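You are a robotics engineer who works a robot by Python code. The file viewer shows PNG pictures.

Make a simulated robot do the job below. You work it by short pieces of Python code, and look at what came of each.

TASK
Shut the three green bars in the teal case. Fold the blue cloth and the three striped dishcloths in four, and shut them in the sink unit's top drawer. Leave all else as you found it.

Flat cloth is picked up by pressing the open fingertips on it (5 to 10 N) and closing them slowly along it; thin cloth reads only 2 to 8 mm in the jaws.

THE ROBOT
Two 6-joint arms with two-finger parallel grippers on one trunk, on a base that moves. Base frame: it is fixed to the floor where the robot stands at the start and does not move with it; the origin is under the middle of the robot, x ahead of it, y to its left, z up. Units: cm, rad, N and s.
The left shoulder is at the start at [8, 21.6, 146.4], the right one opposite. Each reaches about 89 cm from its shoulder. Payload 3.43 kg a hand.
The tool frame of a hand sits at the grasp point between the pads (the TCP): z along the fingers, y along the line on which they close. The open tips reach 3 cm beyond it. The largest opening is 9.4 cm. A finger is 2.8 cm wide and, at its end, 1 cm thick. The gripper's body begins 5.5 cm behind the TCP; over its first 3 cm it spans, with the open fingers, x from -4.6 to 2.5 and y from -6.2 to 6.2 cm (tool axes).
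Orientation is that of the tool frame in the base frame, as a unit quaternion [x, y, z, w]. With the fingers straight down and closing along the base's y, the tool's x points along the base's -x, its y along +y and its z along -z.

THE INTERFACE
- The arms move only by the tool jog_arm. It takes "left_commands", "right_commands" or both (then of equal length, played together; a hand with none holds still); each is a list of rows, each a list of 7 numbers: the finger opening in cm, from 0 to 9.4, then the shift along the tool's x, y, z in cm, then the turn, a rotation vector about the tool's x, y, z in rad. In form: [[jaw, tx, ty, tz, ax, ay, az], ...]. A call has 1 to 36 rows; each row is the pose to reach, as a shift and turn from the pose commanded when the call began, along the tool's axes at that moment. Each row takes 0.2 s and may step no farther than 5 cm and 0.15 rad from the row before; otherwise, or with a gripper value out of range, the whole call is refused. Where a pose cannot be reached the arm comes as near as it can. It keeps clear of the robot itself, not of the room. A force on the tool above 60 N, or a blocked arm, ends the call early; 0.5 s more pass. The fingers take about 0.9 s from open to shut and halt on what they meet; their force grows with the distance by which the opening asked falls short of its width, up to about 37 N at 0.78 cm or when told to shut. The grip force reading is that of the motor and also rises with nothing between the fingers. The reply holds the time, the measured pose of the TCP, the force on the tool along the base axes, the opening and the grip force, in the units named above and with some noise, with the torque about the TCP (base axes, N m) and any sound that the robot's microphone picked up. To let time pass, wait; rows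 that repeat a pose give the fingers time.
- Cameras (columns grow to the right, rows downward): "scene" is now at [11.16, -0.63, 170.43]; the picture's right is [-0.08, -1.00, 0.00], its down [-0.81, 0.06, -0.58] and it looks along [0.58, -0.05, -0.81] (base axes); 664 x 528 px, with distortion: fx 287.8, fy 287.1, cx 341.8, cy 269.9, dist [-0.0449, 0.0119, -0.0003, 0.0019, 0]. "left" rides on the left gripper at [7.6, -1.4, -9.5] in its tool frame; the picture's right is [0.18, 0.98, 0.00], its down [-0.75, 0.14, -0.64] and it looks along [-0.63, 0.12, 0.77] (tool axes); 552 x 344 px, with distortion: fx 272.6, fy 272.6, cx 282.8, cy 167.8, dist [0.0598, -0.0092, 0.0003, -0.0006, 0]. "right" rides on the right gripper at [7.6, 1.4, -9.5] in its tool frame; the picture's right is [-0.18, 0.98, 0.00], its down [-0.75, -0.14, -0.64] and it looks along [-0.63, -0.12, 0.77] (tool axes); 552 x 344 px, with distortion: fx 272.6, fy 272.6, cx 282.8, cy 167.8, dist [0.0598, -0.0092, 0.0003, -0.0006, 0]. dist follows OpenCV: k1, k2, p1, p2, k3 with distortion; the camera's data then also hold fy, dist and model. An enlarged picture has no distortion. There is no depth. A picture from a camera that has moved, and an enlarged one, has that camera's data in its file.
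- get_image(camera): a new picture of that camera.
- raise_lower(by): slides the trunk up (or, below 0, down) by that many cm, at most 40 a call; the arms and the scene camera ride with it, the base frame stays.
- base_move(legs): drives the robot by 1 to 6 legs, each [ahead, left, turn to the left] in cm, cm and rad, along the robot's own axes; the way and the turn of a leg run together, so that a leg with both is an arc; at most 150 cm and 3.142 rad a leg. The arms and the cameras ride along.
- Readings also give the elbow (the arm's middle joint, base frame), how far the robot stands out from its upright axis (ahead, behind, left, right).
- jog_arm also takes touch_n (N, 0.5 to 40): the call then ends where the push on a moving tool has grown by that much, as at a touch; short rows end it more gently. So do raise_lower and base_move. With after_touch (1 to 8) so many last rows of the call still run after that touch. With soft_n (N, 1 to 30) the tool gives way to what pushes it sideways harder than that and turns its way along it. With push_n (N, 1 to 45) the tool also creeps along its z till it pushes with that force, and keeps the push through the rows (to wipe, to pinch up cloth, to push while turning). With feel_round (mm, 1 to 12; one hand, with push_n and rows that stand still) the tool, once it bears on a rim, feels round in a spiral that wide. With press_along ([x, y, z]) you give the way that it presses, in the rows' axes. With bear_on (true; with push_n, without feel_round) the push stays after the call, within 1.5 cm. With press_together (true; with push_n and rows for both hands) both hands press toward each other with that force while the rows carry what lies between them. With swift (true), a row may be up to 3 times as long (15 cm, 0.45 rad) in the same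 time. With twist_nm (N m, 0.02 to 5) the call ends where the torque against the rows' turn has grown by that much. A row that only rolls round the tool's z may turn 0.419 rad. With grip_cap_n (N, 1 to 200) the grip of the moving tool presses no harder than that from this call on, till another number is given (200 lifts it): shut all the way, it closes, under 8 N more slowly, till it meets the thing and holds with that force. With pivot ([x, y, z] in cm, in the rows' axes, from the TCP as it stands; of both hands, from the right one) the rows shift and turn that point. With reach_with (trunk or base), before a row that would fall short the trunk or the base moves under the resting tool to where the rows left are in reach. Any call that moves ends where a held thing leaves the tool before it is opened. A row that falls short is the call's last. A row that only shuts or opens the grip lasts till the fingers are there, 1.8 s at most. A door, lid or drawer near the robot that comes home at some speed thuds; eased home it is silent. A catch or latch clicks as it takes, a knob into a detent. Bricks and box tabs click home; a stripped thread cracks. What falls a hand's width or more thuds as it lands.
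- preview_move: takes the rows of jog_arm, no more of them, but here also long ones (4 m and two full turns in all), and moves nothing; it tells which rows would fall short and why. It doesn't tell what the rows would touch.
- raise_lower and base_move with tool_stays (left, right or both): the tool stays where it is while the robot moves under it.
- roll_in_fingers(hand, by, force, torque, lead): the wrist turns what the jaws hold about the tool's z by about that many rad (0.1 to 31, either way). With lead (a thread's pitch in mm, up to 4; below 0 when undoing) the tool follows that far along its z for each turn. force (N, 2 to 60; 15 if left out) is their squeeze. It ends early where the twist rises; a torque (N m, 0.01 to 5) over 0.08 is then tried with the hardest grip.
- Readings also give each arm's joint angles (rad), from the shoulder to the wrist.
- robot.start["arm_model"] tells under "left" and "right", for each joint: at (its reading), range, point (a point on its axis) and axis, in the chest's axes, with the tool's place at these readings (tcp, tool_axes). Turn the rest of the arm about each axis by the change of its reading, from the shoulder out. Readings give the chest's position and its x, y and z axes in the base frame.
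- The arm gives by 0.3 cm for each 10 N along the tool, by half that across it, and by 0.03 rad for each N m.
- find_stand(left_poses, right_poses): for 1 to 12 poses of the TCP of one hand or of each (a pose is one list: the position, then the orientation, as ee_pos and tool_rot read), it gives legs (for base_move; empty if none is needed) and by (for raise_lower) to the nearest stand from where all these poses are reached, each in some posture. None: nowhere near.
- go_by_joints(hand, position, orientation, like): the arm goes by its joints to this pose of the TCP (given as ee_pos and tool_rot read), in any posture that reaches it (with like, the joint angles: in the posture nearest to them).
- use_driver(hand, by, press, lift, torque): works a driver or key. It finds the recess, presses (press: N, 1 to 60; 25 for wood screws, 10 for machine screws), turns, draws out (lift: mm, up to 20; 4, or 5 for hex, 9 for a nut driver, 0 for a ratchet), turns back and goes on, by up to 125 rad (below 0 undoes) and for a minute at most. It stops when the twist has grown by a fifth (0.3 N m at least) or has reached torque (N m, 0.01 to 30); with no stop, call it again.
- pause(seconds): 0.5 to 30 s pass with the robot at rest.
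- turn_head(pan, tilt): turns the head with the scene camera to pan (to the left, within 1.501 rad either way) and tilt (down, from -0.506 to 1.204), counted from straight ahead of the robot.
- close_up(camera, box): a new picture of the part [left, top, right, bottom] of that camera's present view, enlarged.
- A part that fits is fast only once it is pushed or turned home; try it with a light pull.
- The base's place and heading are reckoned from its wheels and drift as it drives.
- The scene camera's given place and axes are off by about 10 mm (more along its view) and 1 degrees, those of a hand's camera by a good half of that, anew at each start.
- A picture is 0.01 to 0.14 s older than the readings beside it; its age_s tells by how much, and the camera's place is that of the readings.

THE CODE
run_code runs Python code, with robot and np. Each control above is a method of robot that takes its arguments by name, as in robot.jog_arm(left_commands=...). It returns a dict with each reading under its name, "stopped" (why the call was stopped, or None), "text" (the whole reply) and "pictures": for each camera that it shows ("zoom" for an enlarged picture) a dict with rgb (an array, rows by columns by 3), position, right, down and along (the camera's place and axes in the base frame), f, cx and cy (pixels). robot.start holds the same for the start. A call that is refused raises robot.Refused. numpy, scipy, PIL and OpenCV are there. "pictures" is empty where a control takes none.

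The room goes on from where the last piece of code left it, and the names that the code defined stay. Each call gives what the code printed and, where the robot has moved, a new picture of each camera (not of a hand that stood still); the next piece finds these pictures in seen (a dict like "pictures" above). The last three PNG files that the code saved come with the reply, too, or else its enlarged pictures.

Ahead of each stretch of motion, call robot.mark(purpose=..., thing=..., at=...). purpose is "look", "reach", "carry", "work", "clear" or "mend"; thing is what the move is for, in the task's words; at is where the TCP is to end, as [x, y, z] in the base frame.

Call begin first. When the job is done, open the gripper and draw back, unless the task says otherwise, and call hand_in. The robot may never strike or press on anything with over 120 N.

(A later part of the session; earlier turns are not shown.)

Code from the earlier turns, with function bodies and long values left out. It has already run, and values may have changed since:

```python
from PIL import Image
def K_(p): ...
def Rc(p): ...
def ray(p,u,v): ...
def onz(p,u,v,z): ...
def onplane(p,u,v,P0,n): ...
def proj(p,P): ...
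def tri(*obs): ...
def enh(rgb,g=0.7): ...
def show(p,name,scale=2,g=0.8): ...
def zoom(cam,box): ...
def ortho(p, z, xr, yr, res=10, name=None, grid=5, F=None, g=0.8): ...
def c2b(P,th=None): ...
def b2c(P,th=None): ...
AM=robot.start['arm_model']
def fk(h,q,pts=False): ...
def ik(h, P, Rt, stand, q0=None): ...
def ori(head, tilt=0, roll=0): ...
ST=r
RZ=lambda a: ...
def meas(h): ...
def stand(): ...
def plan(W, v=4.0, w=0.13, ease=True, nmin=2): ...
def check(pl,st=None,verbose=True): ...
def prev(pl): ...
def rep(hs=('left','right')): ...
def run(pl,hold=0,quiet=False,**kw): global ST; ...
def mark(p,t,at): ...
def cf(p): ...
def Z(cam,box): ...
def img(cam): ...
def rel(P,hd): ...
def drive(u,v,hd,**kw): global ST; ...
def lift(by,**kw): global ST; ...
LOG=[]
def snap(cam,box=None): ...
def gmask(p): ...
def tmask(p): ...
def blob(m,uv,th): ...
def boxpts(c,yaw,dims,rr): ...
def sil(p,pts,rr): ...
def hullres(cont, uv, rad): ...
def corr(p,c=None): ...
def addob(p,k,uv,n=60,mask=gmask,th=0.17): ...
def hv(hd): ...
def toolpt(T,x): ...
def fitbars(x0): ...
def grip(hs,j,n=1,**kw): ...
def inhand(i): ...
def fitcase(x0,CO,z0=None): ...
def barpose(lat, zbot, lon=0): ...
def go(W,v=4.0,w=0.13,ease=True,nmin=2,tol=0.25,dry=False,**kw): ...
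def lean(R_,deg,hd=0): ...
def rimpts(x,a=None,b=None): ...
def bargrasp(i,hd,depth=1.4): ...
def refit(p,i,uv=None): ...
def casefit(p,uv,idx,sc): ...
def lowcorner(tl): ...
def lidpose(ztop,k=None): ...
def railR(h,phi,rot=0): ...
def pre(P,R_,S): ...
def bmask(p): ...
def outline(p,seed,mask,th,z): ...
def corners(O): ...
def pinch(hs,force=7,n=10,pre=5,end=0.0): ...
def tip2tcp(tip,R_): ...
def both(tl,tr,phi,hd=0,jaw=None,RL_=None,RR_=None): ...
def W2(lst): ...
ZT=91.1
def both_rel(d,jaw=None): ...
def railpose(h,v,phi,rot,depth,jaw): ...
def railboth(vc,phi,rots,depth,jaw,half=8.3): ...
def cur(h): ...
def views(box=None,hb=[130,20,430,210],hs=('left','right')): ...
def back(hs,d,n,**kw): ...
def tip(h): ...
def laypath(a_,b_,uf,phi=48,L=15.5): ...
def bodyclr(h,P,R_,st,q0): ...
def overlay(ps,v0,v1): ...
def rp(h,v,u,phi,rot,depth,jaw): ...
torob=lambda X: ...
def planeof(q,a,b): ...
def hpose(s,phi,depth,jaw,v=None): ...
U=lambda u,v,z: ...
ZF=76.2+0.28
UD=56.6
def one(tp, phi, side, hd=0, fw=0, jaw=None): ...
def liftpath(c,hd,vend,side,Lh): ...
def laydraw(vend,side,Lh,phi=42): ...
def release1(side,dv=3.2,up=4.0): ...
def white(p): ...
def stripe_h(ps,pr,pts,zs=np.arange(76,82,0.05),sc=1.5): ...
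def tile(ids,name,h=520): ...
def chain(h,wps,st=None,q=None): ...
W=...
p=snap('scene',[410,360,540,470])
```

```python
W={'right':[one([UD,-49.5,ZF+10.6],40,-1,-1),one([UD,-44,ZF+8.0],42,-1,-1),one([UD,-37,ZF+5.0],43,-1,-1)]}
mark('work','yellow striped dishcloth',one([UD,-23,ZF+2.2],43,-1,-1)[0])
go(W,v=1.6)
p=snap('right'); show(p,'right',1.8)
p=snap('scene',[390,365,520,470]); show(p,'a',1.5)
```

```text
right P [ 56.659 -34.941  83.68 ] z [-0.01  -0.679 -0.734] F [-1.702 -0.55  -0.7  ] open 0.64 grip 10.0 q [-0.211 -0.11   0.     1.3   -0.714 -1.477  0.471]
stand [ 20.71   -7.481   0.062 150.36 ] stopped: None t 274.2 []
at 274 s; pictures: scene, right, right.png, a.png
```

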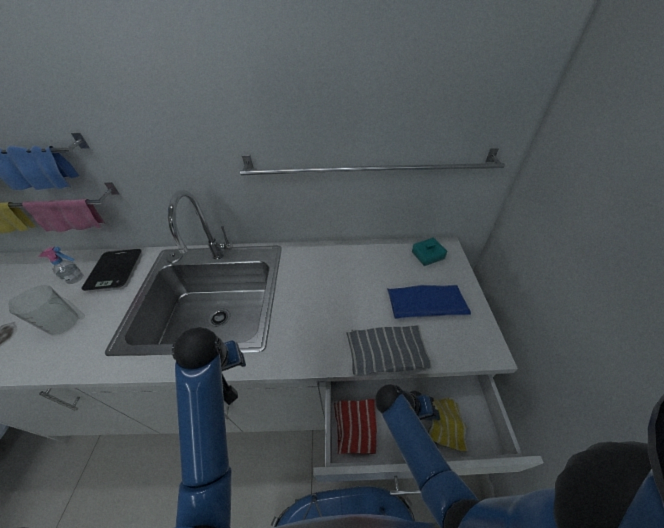

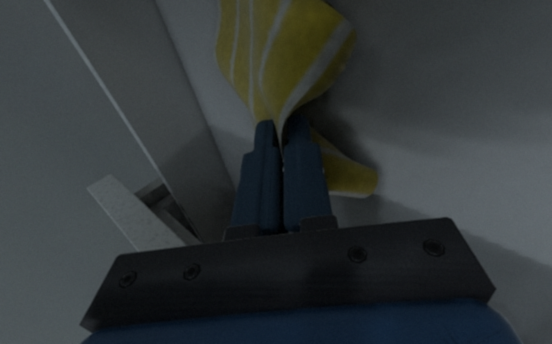

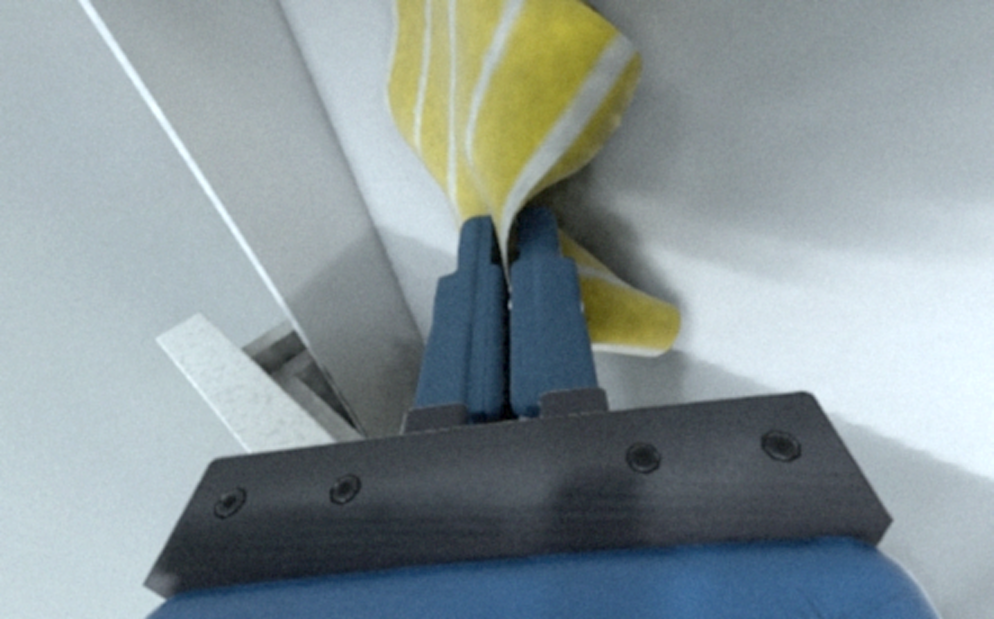

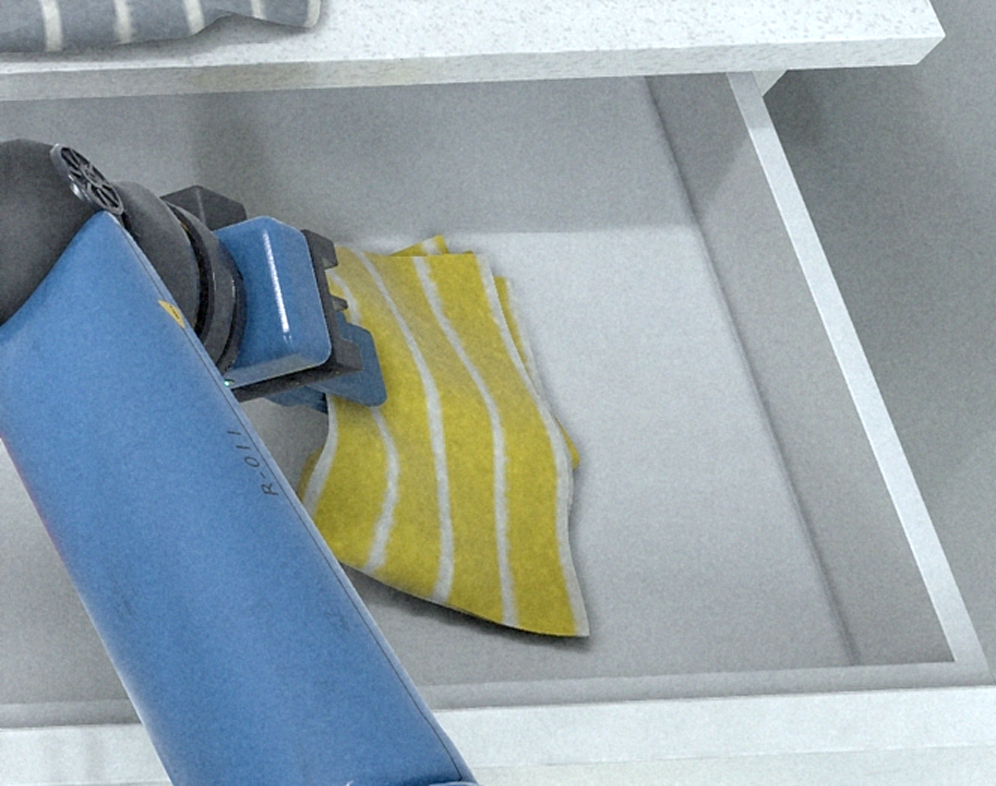

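```python
p=snap('scene',[425,392,480,456]); show(p,'a',1.8)
ortho(corr(p),76.8,(44,68),(-54,-30),res=36,name='o1',grid=2)
p2=snap('right',[190,0,400,210]); show(p2,'right',2.0)
```

```text
at 274 s; pictures: a.png, o1.png, right.png
```

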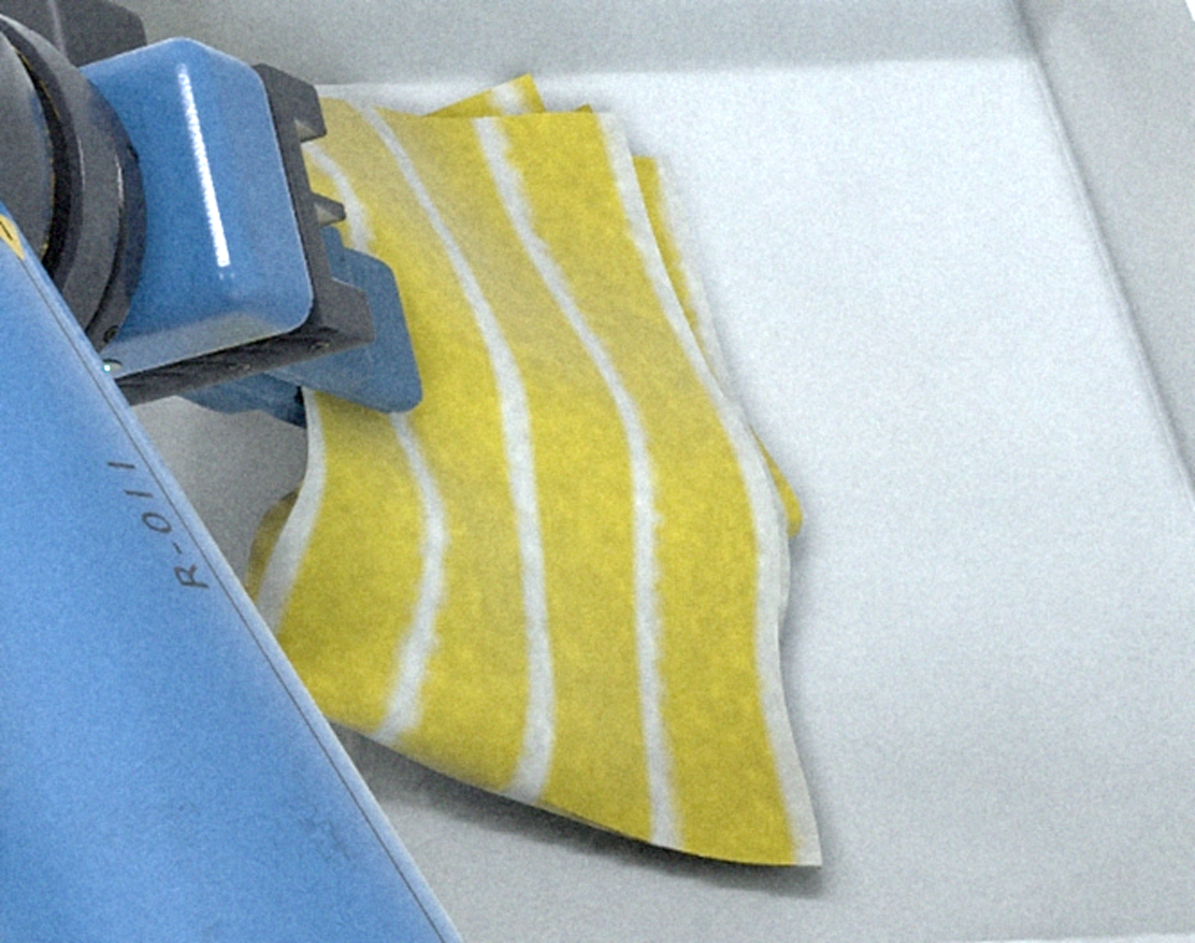

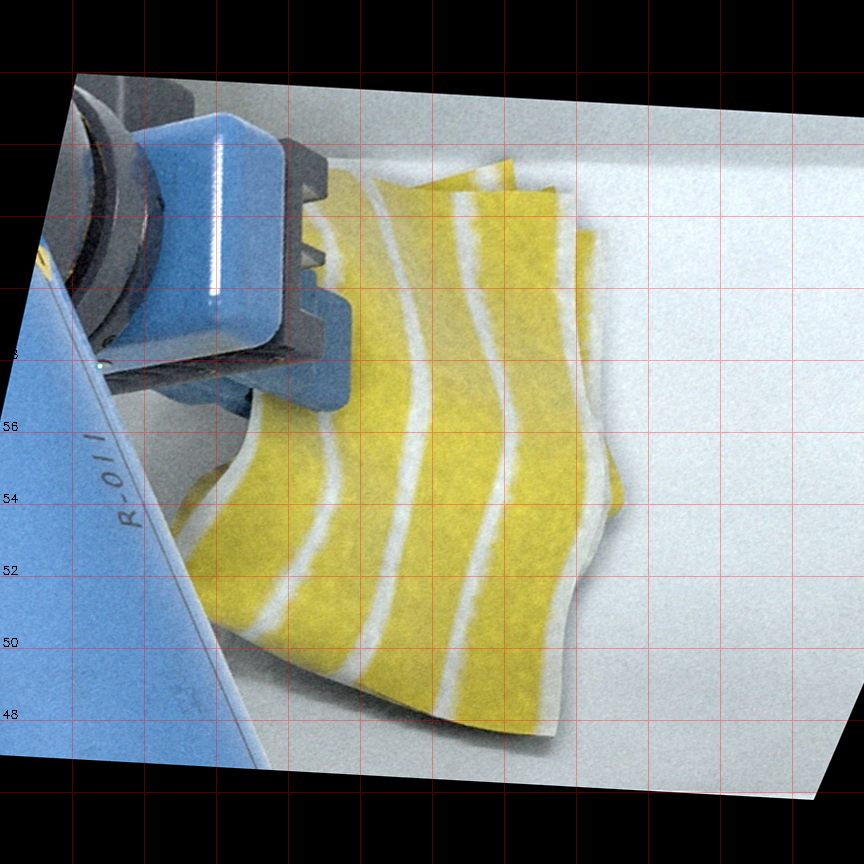

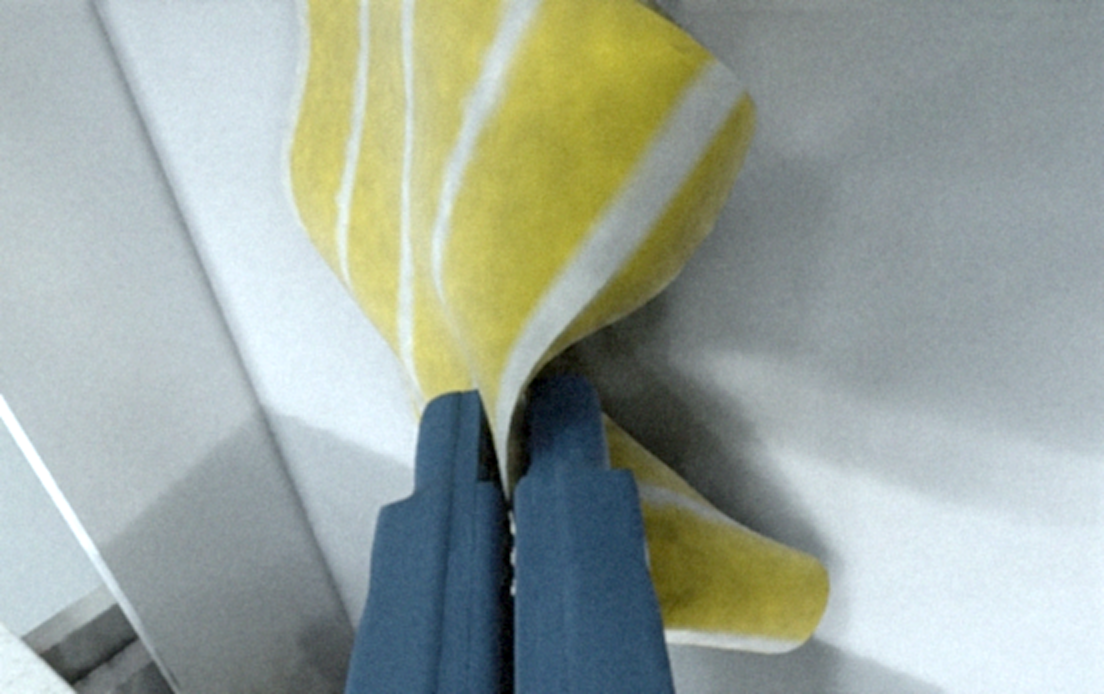

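```python
W={'right':[one([UD+0.4,-38.5,ZF+8],24,-1,-1),one([UD+0.6,-41,ZF+10.5],0,-1,-1)]}
mark('mend','yellow striped dishcloth',W['right'][-1][0])
go(W,v=1.8,w=0.11)
p=snap('right'); show(p,'right',1.8)
p=snap('scene',[400,370,510,465]); show(p,'a',1.5)
```

```text
right P [ 57.227 -40.975  89.98 ] z [ 0.006 -0.001 -1.   ] F [-2.882  0.337  0.3  ] open 0.62 grip 8.7 q [ 0.492 -0.155  0.     1.733  0.002 -1.573 -0.412]
stand [ 20.712  -7.471   0.062 150.36 ] stopped: None t 276.2 []
at 276 s; pictures: scene, right, right.png, a.png
```

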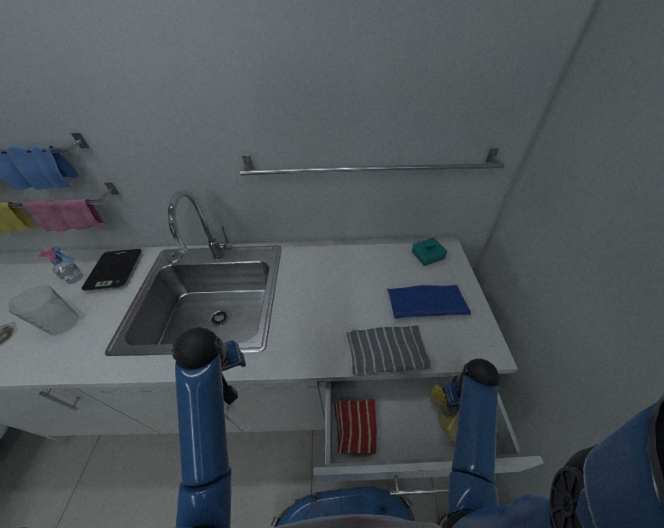

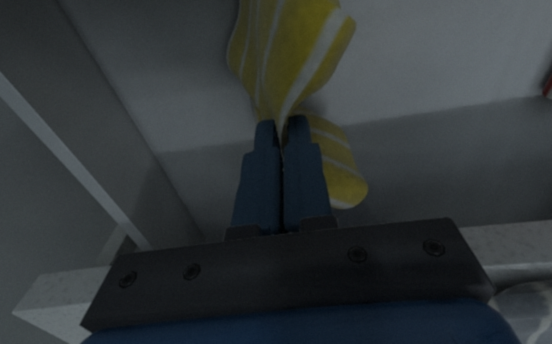

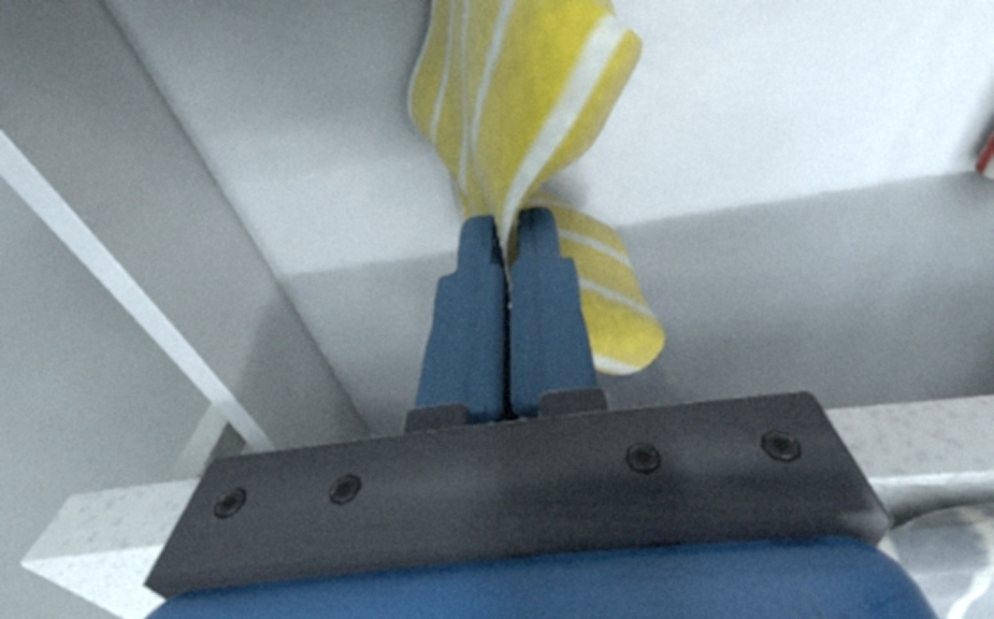

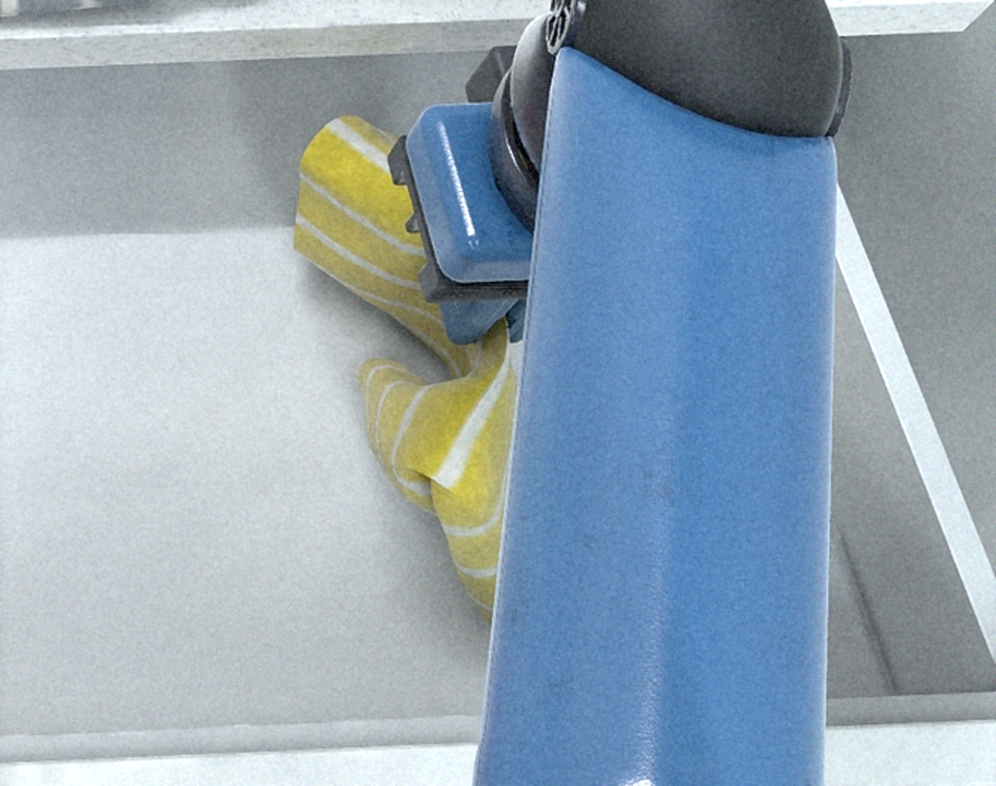

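```python
ps=[p for p in LOG[-14:] if p['cam']=='scene']
for i,p in enumerate(ps): print(i,p['f'])
pA=[p for p in ps if abs(p['f']-287.8*664/130)<60]
p=pA[-1]
a=ortho(corr(p),83.6,(40,70),(-66,-48),res=24,grid=2); b=ortho(corr(p),76.2,(40,70),(-66,-48),res=24,grid=2)
Image.fromarray(np.hstack([a,b])).save('o1.png')
ph=LOG[-2]; print(ph['cam'])
a=ortho(corr(ph),83.6,(50,72),(-66,-48),res=24,grid=2); b=ortho(corr(ph),76.2,(50,72),(-66,-48),res=24,grid=2)
Image.fromarray(np.hstack([a,b])).save('o2.png')
ZW=83.9
W={'right':[one([UD,-45.5,ZF+15.5],0,-1,-1,fw=1),one([UD,-54,ZW+12],0,-1,-1,fw=2),one([UD,-63,ZW+11.3],0,-1,-1,fw=2),one([UD,-64.8,ZW+7],4,-1,-1),one([UD,-64.2,ZW+3.2],14,-1,-1),one([UD,-60.5,ZW+1.8],28,-1,-1)]}
pl=go(W,v=2.6,w=0.1,dry=True)
q=np.array(ST['right_joint angles'])
for P,R_ in list(zip(pl['right']['P'],pl['right']['R']))[::3]:
    q,e,pp=ik('right',P,R_,stand(),q); print(np.round(P,1),'elbow',np.round(pp[3],1),'wrist',np.round(pp[-1],1),'min v',pp[:,1].min().round(1))
```

```text
0 788.4
1 1325.8
2 1327.4
3 1296.0
4 1359.8
5 2234.3
6 1503.0
right
right n 18 err 0.00 row 17 wrist min -1.82 max -1.17 elbow 1.39..1.87 q end [ 0.726 -0.02   0.     1.466 -0.419 -1.17  -0.535]
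right rows 18 ik err 0.00 max dq 0.14 q end [ 0.726 -0.02   0.     1.466 -0.419 -1.17  -0.535] elbow [ 32.347 -30.338 114.068] arm low over counter None cam low 96.7
every row is in reach
[ 57.1 -41.4  90.5] elbow [ 28.3 -27.7 114. ] wrist [ 57.1 -41.4 104. ] min v -41.4
[ 56.5 -46.2  95.5] elbow [ 29.7 -28.3 113.9] wrist [ 56.3 -46.2 109. ] min v -46.2
[ 56.5 -53.2  98.8] elbow [ 33.  -31.4 114.2] wrist [ 56.  -53.2 112.3] min v -53.2
[ 56.5 -61.3  98.5] elbow [ 36.2 -36.4 115.3] wrist [ 56.  -61.3 112. ] min v -61.3
[ 56.6 -64.5  93.2] elbow [ 37.1 -37.6 115.8] wrist [ 56.6 -63.3 106.6] min v -63.3
[ 56.6 -61.3  88.7] elbow [ 33.9 -32.2 114.3] wrist [ 56.7 -56.1 101.2] min v -56.1
at 276 s; pictures: scene, o1.png, o2.png
```

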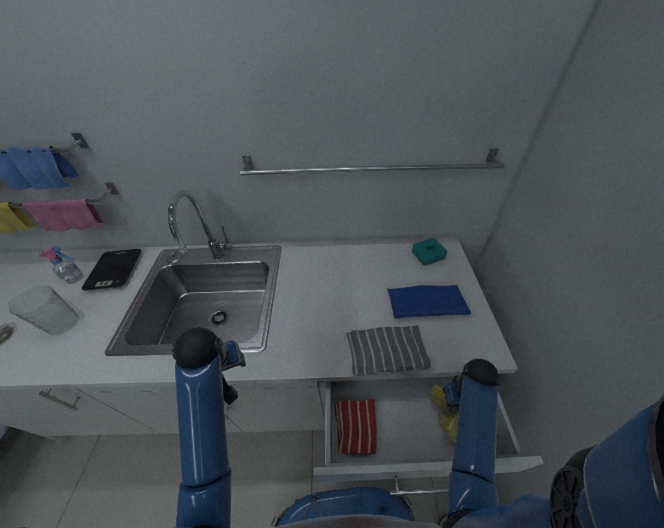

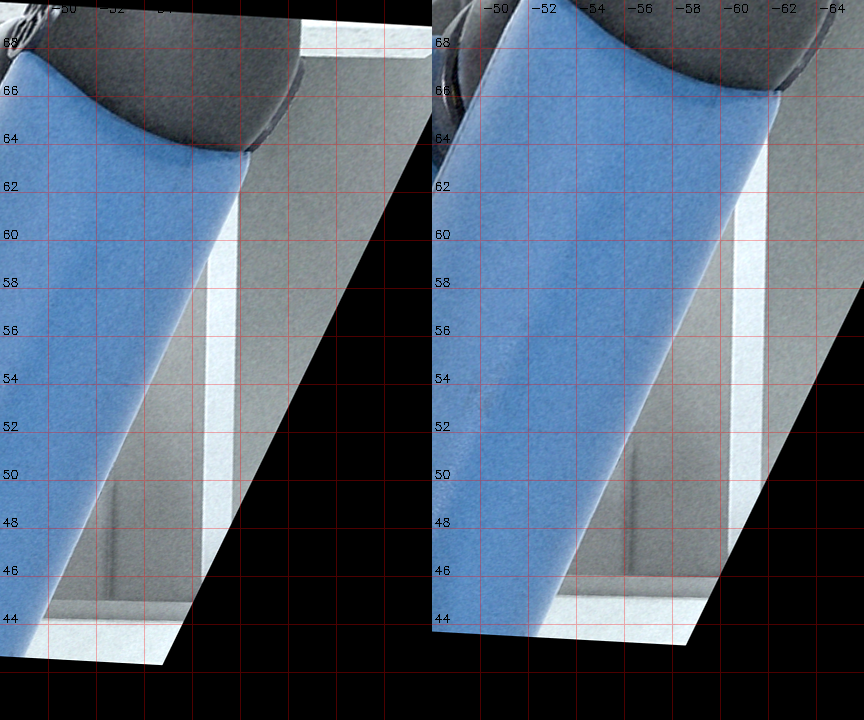

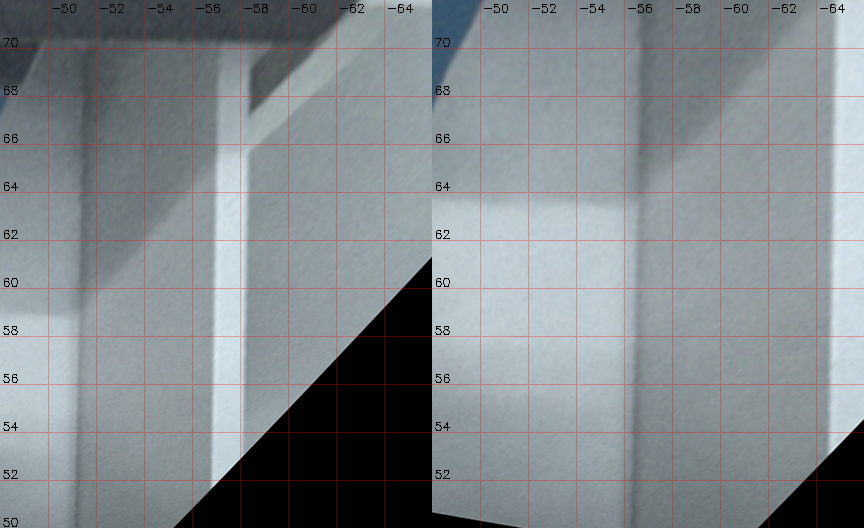

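```python
W={'right':[one([UD,-45.5,ZF+15.5],0,-1,-1,fw=1),one([UD,-54,ZW+12],0,-1,-1,fw=2),one([UD,-62.5,ZW+11.3],0,-1,-1,fw=2),one([UD,-64.8,ZW+7],0,-1,-1),one([UD,-64.2,ZW+2.8],0,-1,-1)]}
mark('mend','yellow striped dishcloth',W['right'][-1][0])
go(W,v=2.6,w=0.1)
p=snap('right'); show(p,'right',1.8)
p=snap('scene',[450,360,580,470]); show(p,'a',1.5)
```

```text
right P [ 56.585 -64.213  89.7  ] z [ 0.002  0.002 -1.   ] F [-2.098 -0.49   0.4  ] open 0.62 grip 9.0 q [ 0.995  0.267  0.     1.225  0.003 -1.492 -0.916]
stand [ 20.713  -7.461   0.062 150.36 ] stopped: None t 279.7 []
at 280 s; pictures: scene, right, right.png, a.png
```

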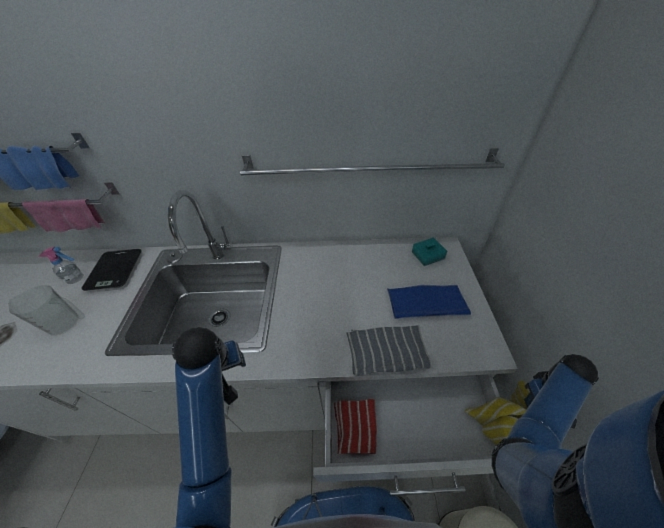

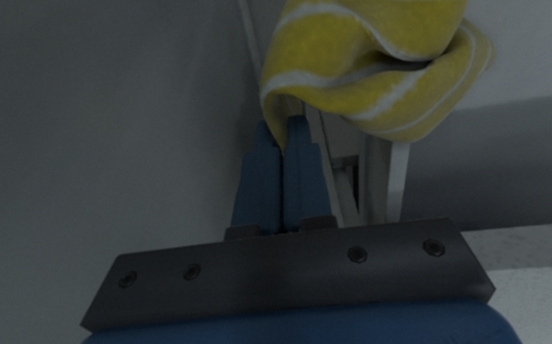

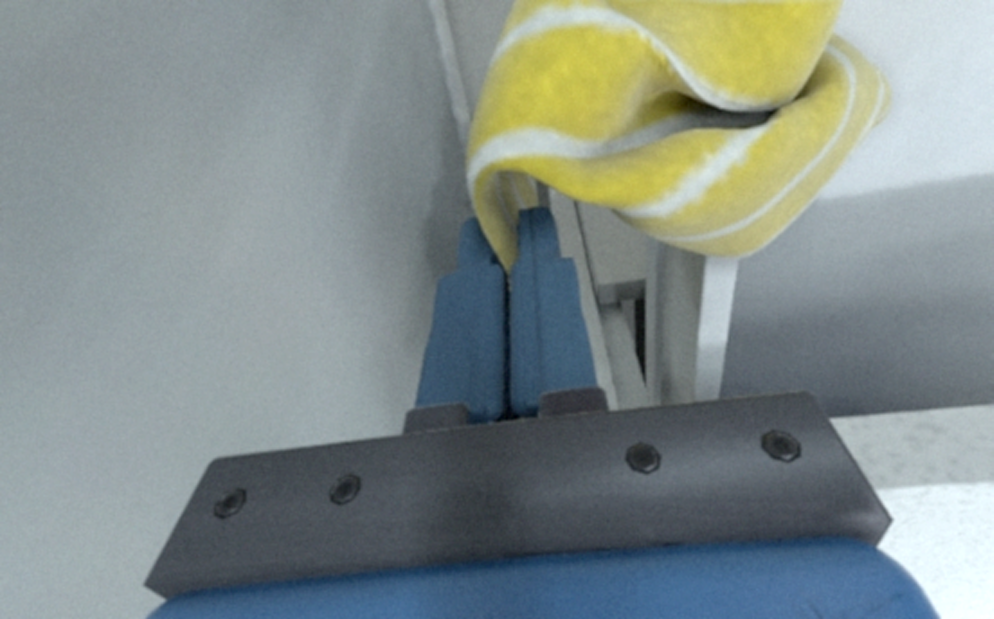

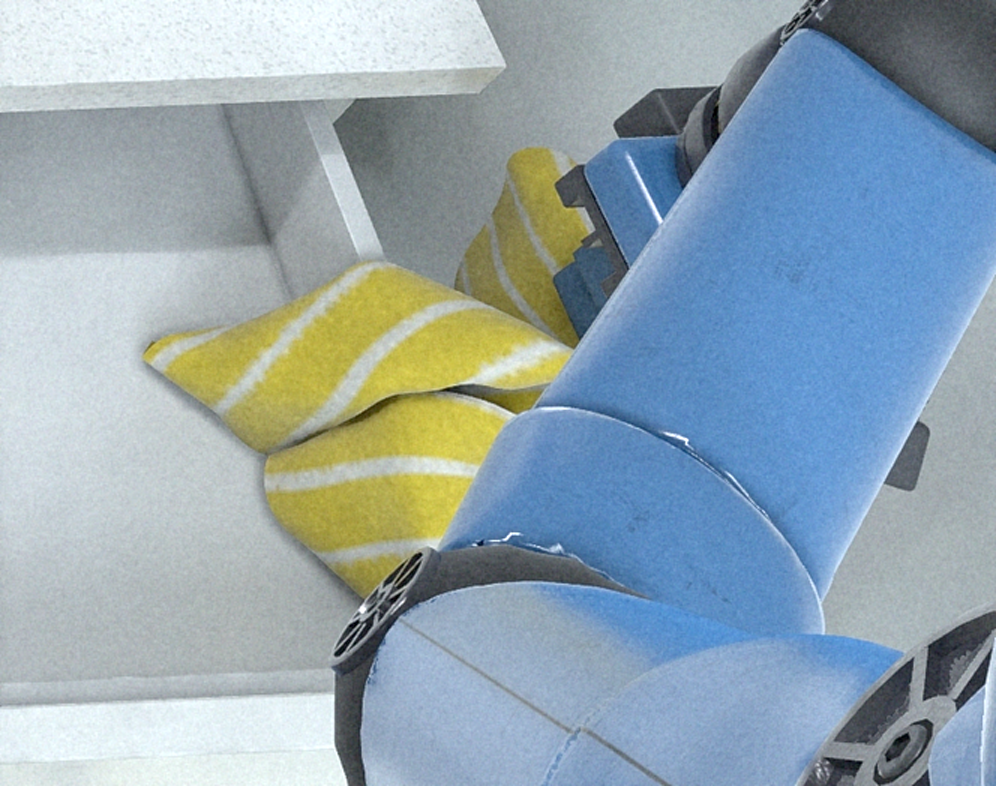

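```python
W={'right':[one([UD,-67.5,ZW+8],0,-1,-1),one([UD,-68.3,ZW+11.3],0,-1,-1)]}
mark('mend','yellow striped dishcloth',W['right'][-1][0])
go(W,v=2.0,w=0.1)
p=snap('right'); show(p,'right',1.8)
p=snap('scene',[470,350,600,460]); show(p,'a',1.5)
```

```text
right P [ 56.503 -68.337  98.24 ] z [ 0.004  0.002 -1.   ] F [-2.196 -0.475  0.3  ] open 0.62 grip 9.1 q [ 1.047  0.349  0.     1.375  0.003 -1.723 -0.967]
stand [ 20.719  -7.492   0.062 150.36 ] stopped: None t 282.2 []
at 283 s; pictures: scene, right, right.png, a.png
```

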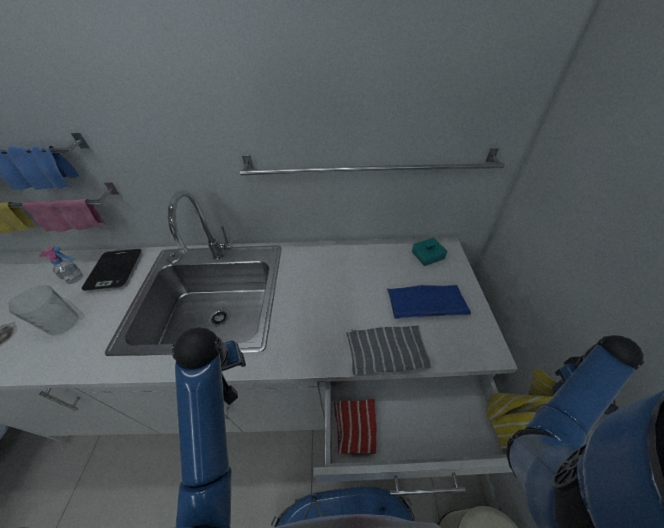

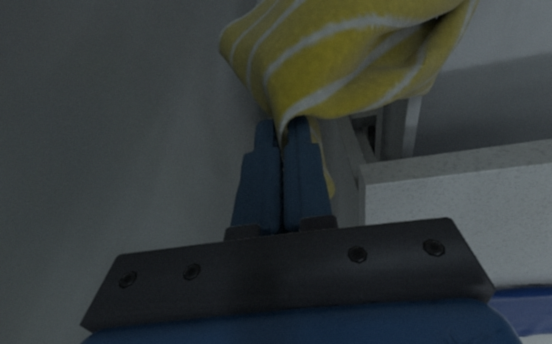

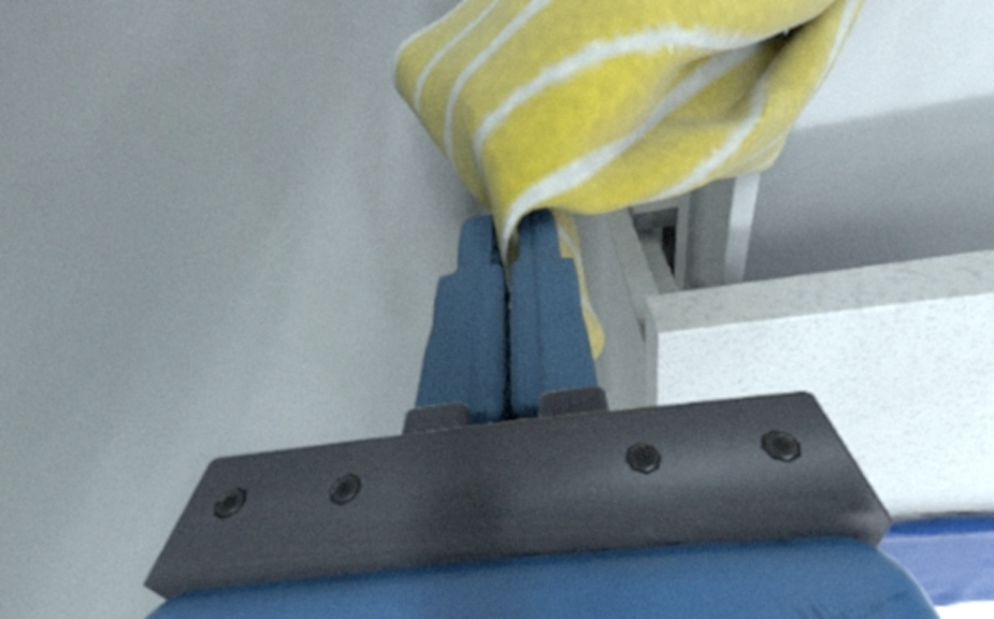

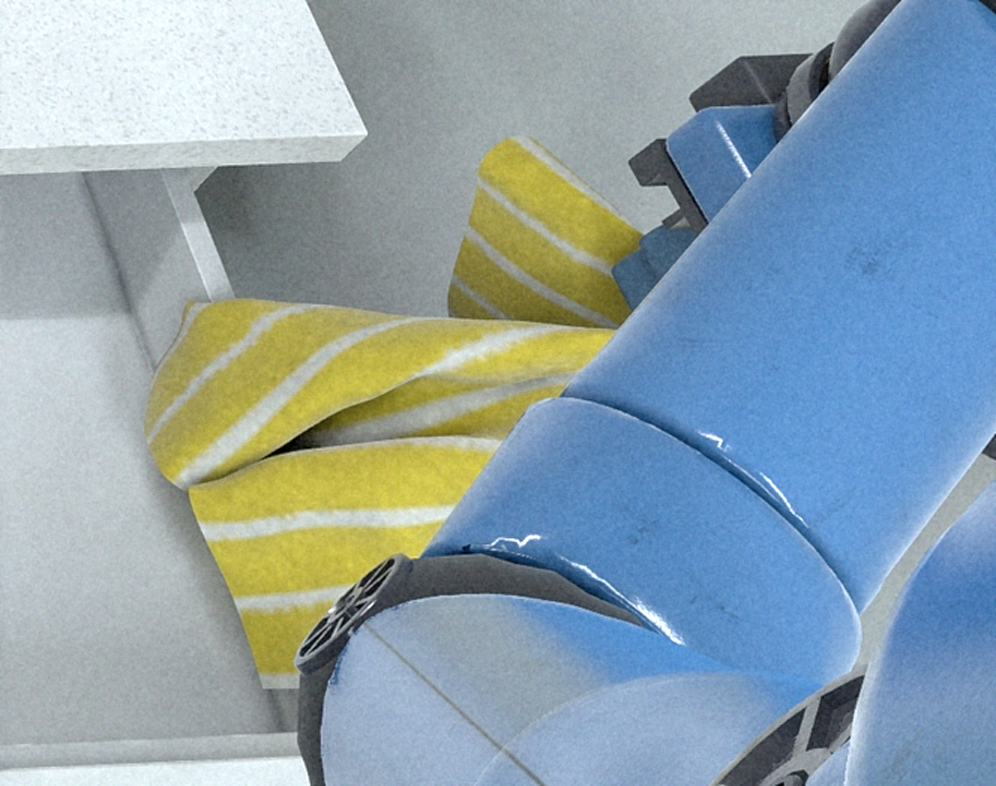

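```python
p=snap('scene',[480,362,570,452]); show(p,'a',1.8)
ortho(corr(p),83.8,(42,70),(-76,-50),res=30,name='o1',grid=2)
p2=snap('right',[200,0,480,215]); show(p2,'right',2.2)
```

```text
at 283 s; pictures: a.png, o1.png, right.png
```

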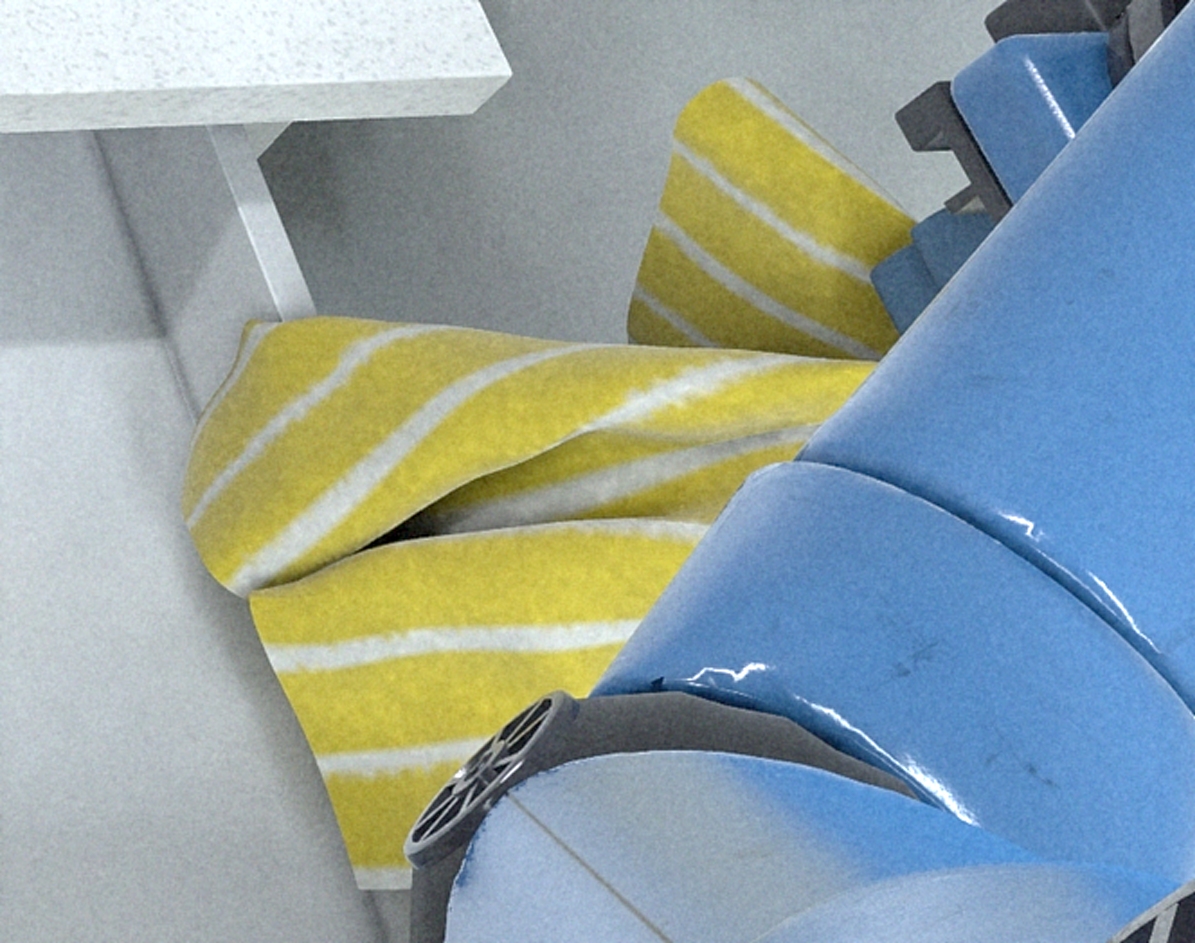

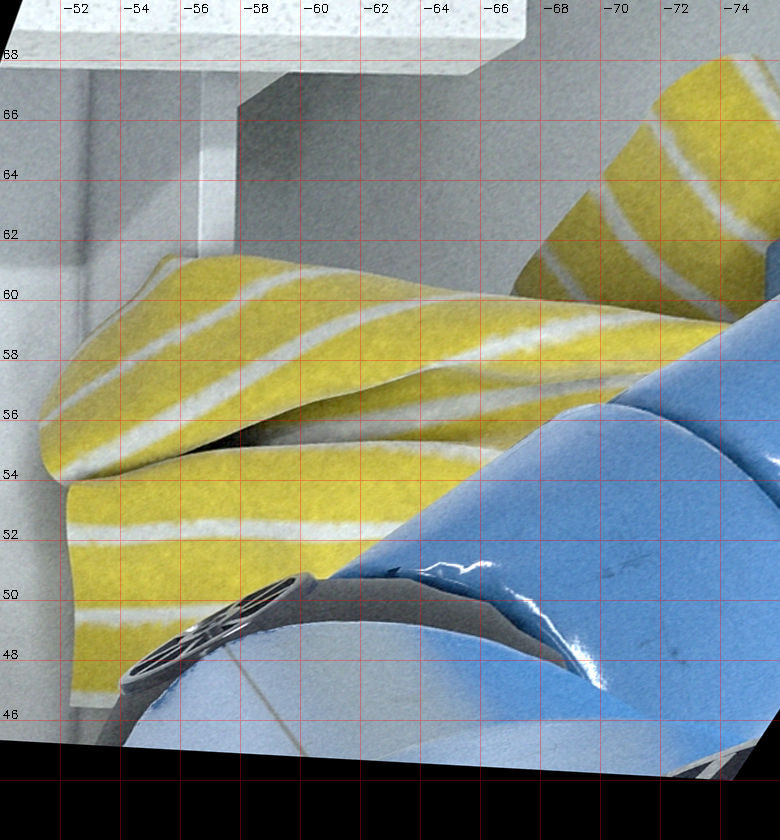

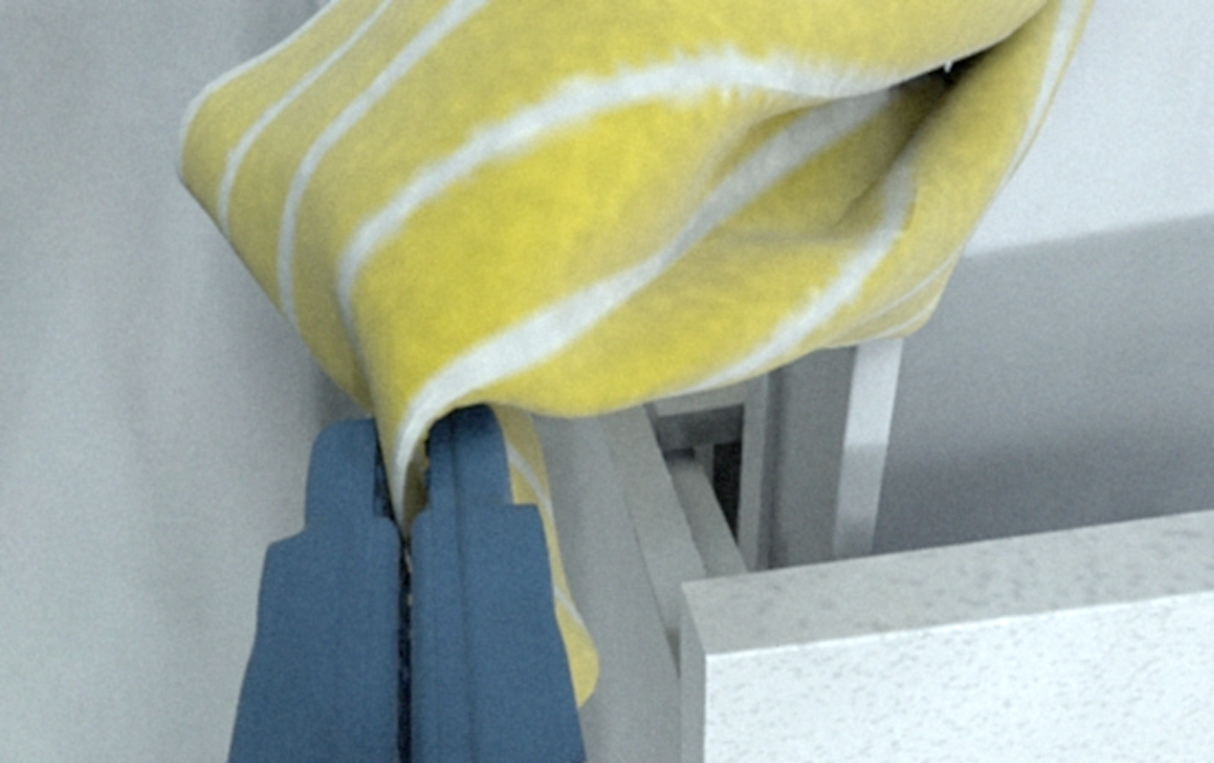

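```python
def fo(tp,fw,hd=-1,jaw=None): return one(tp,0,-1,hd,fw=fw,jaw=jaw)
W={'right':[fo([56.8,-64,104],8),fo([57.5,-54,111.5],22),fo([58,-30,112.5],35),fo([58,-5,112.5],40),fo([58.5,3.5,109],42),fo([60,3.5,99],44)]}
pl=go(W,v=3.6,w=0.1,dry=True)
q=np.array(ST['right_joint angles'])
for P,R_ in list(zip(pl['right']['P'],pl['right']['R']))[::3]:
    q,e,pp=ik('right',P,R_,stand(),q); print(np.round(P,1),'elbow',np.round(pp[3],1),'wrist',np.round(pp[-1],1))
s=stand()
for cz in (150.4,143,136):
    print(cz); chain('right',[fo([60,3.5,99],44),fo([68,3.3,96],45),fo([80,3,95.5],45),fo([93.5,3,92],45),fo([93.5,3,92],25)],st=(s[0],s[1],s[2],cz),q=q)
print({k:v for k,v in ST.items() if 'stand' in k or 'out' in k})
```

```text
right n 29 err 3.14 row 14 wrist min -2.01 max -1.44 elbow 1.41..2.57 q end [-1.109 -0.015  0.     1.759 -0.708 -1.439  1.173]
right rows 29 ik err 3.14 max dq 0.27 q end [-1.109 -0.015  0.     1.759 -0.708 -1.439  1.173] elbow [ 31.246 -25.613 114.083] arm low over counter None cam low 102.7
right hand would fall short: row 6, 7, 8, 12, 13, 14, 15, 16, 17, 18, 19, 20, 21, 22, 23, 24, 25, 26, 27, 28, 29 (row 6: joint 5 at its end (1 is at the shoulder); short by 3.5 cm and 0.07 rad; no clear posture reaches the last pose from here; it does with the base 0.0 cm ahead and 10.0 to the left; it does with the tool turned by [0.105, 0.209, 0.122] rad about the base axes; with reach_with the robot looks for a place from which the rows are in reach)
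[ 56.6 -68.1  99.1] elbow [ 38.7 -41.5 117.5] wrist [ 56.4 -68.1 112.6]
[ 56.4 -63.8 107.2] elbow [ 36.9 -38.9 116.1] wrist [ 54.4 -63.8 120.5]
[ 56.4 -55.8 113.9] elbow [ 33.6 -33.6 114.5] wrist [ 51.5 -55.4 125.9]
[ 56.4 -46.4 114.7] elbow [ 29.1 -27.5 114. ] wrist [ 50.1 -46.3 126.6]
[ 56.3 -36.  114.9] elbow [ 21.8 -24.3 115.1] wrist [ 50.2 -36.8 125.1]
[ 56.2 -25.8 115. ] elbow [ 17.6 -31.6 116.3] wrist [ 50.1 -24.9 123.6]
[ 56.1 -15.6 114.9] elbow [ 23.7 -34.7 115. ] wrist [ 47.8 -15.5 125.5]
[ 56.1  -5.7 114.8] elbow [ 29.6 -29.3 114. ] wrist [ 47.4  -5.5 125.2]
[ 56.5   3.5 111.2] elbow [ 31.9 -23.7 114.3] wrist [ 47.5   3.7 121.2]
[ 57.8   3.5 102.2] elbow [ 31.3 -25.6 114.1] wrist [ 48.4   3.7 112. ]
150.4
[ 57.9   3.5 101.2] err 0.00 [-1.11 -0.02  0.    1.76 -0.71 -1.44  1.17]
[65.9  3.3 98.1] err 0.00 [-0.92  0.08  0.    1.54 -0.69 -1.22  1.11]
[77.9  3.  97.6] err 0.00 [-0.7   0.31  0.    1.23 -0.63 -1.01  0.97]
[91.4  3.  94.1] err 1.82 [-0.52  0.83  0.    0.22 -0.88 -0.5   1.26]
[92.2  3.  94.7] err 3.48 [-0.46  0.91  0.    0.22 -0.31 -0.69  0.73]
143
[ 57.9   3.5 101.2] err 0.00 [-1.11  0.02  0.    1.95 -0.7  -1.61  1.02]
[65.9  3.3 98.1] err 0.00 [-0.92  0.09  0.    1.76 -0.65 -1.4   0.96]
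[77.9  3.  97.6] err 0.00 [-0.7   0.3   0.    1.47 -0.56 -1.21  0.83]
[91.4  3.  94.1] err 0.00 [-0.53  0.69  0.    0.72 -0.59 -0.82  0.89]
[92.2  3.  94.7] err 0.46 [-0.47  1.02  0.    0.22 -0.29 -0.87  0.7 ]
136
[ 57.9   3.5 101.2] err 0.00 [-1.11  0.1   0.    2.1  -0.72 -1.78  0.88]
[65.9  3.3 98.1] err 0.00 [-0.92  0.15  0.    1.92 -0.64 -1.57  0.83]
[77.9  3.  97.6] err 0.00 [-0.7   0.34  0.    1.64 -0.53 -1.39  0.72]
[91.4  3.  94.1] err 0.00 [-0.53  0.64  0.    1.02 -0.49 -1.04  0.73]
[92.2  3.  94.7] err 0.00 [-0.47  0.88  0.    0.72 -0.24 -1.24  0.59]
{"right joints allow a turn about the tool's z of": [3.84, -1.92], 'stands out': [48.0, 38.0, 36.0, 68.0]}
at 283 s; pictures: scene
```

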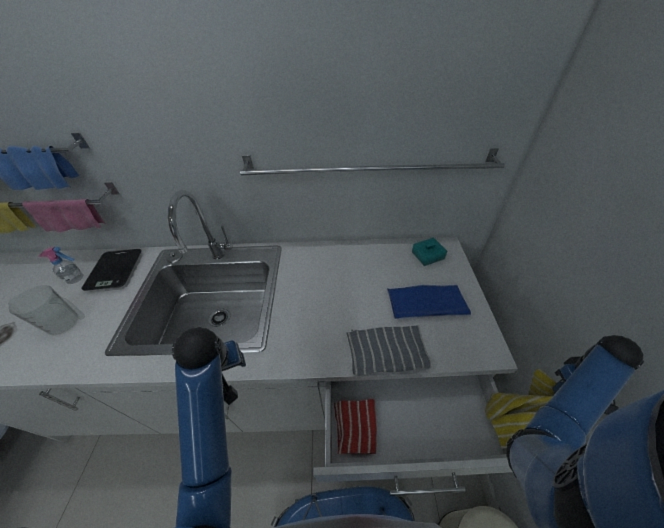

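```python
print(np.round(np.array(AM['right']['range']),2))
s=stand(); q0=np.array(ST['right_joint angles'])
for u,z,fw in [(61,106,15),(61,106,25),(61,108,25),(61,108,35),(62,110,30),(62,110,40),(62,112,40),(63,112,35)]:
    q=q0.copy(); o=[]
    for v in (-55,-45,-35,-28,-20,-10,3):
        P,R_,_=fo([u,v,z],fw); q,e,pp=ik('right',P,R_,s,q); o.append('%.1f(%.2f,%.2f)'%(e,q[3],q[5]))
    print(u,z,fw,' '.join(o))
```

```text
[[-1.87  1.87]
 [-1.15  2.16]
 [ 0.    0.  ]
 [ 0.03  2.57]
 [-2.86  2.86]
 [-2.01  2.01]
 [-3.    3.  ]]
61 106 15 0.0(2.03,-1.95) 0.0(2.23,-1.94) 0.0(2.34,-1.91) 0.0(2.36,-1.90) 0.0(2.32,-1.92) 0.0(2.19,-1.95) 0.0(1.90,-1.94)
61 106 25 0.0(2.08,-1.80) 0.0(2.28,-1.75) 0.0(2.40,-1.67) 0.0(2.42,-1.65) 0.0(2.38,-1.69) 0.0(2.24,-1.78) 0.0(1.95,-1.82)
61 108 25 0.0(2.12,-1.87) 0.0(2.33,-1.82) 0.0(2.44,-1.74) 0.0(2.47,-1.73) 0.0(2.43,-1.77) 0.0(2.29,-1.84) 0.0(1.99,-1.88)
61 108 35 0.0(2.15,-1.71) 0.0(2.35,-1.62) 0.0(2.47,-1.47) 0.0(2.49,-1.43) 0.0(2.45,-1.51) 0.0(2.31,-1.66) 0.0(2.00,-1.75)
62 110 30 0.0(2.16,-1.84) 0.0(2.37,-1.79) 0.0(2.49,-1.70) 0.0(2.51,-1.67) 0.0(2.47,-1.72) 0.0(2.32,-1.81) 0.0(2.02,-1.86)
62 110 40 0.0(2.17,-1.68) 0.0(2.38,-1.58) 0.0(2.50,-1.41) 0.0(2.52,-1.37) 0.0(2.48,-1.46) 0.0(2.34,-1.63) 0.0(2.03,-1.72)
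62 112 40 0.0(2.21,-1.74) 0.0(2.43,-1.64) 0.0(2.55,-1.49) 0.3(2.57,-1.44) 0.0(2.53,-1.54) 0.0(2.38,-1.69) 0.0(2.07,-1.77)
63 112 35 0.0(2.19,-1.81) 0.0(2.40,-1.75) 0.0(2.52,-1.64) 0.0(2.55,-1.62) 0.0(2.50,-1.67) 0.0(2.36,-1.78) 0.0(2.05,-1.83)
at 283 s; pictures: none, as the robot has not moved
```

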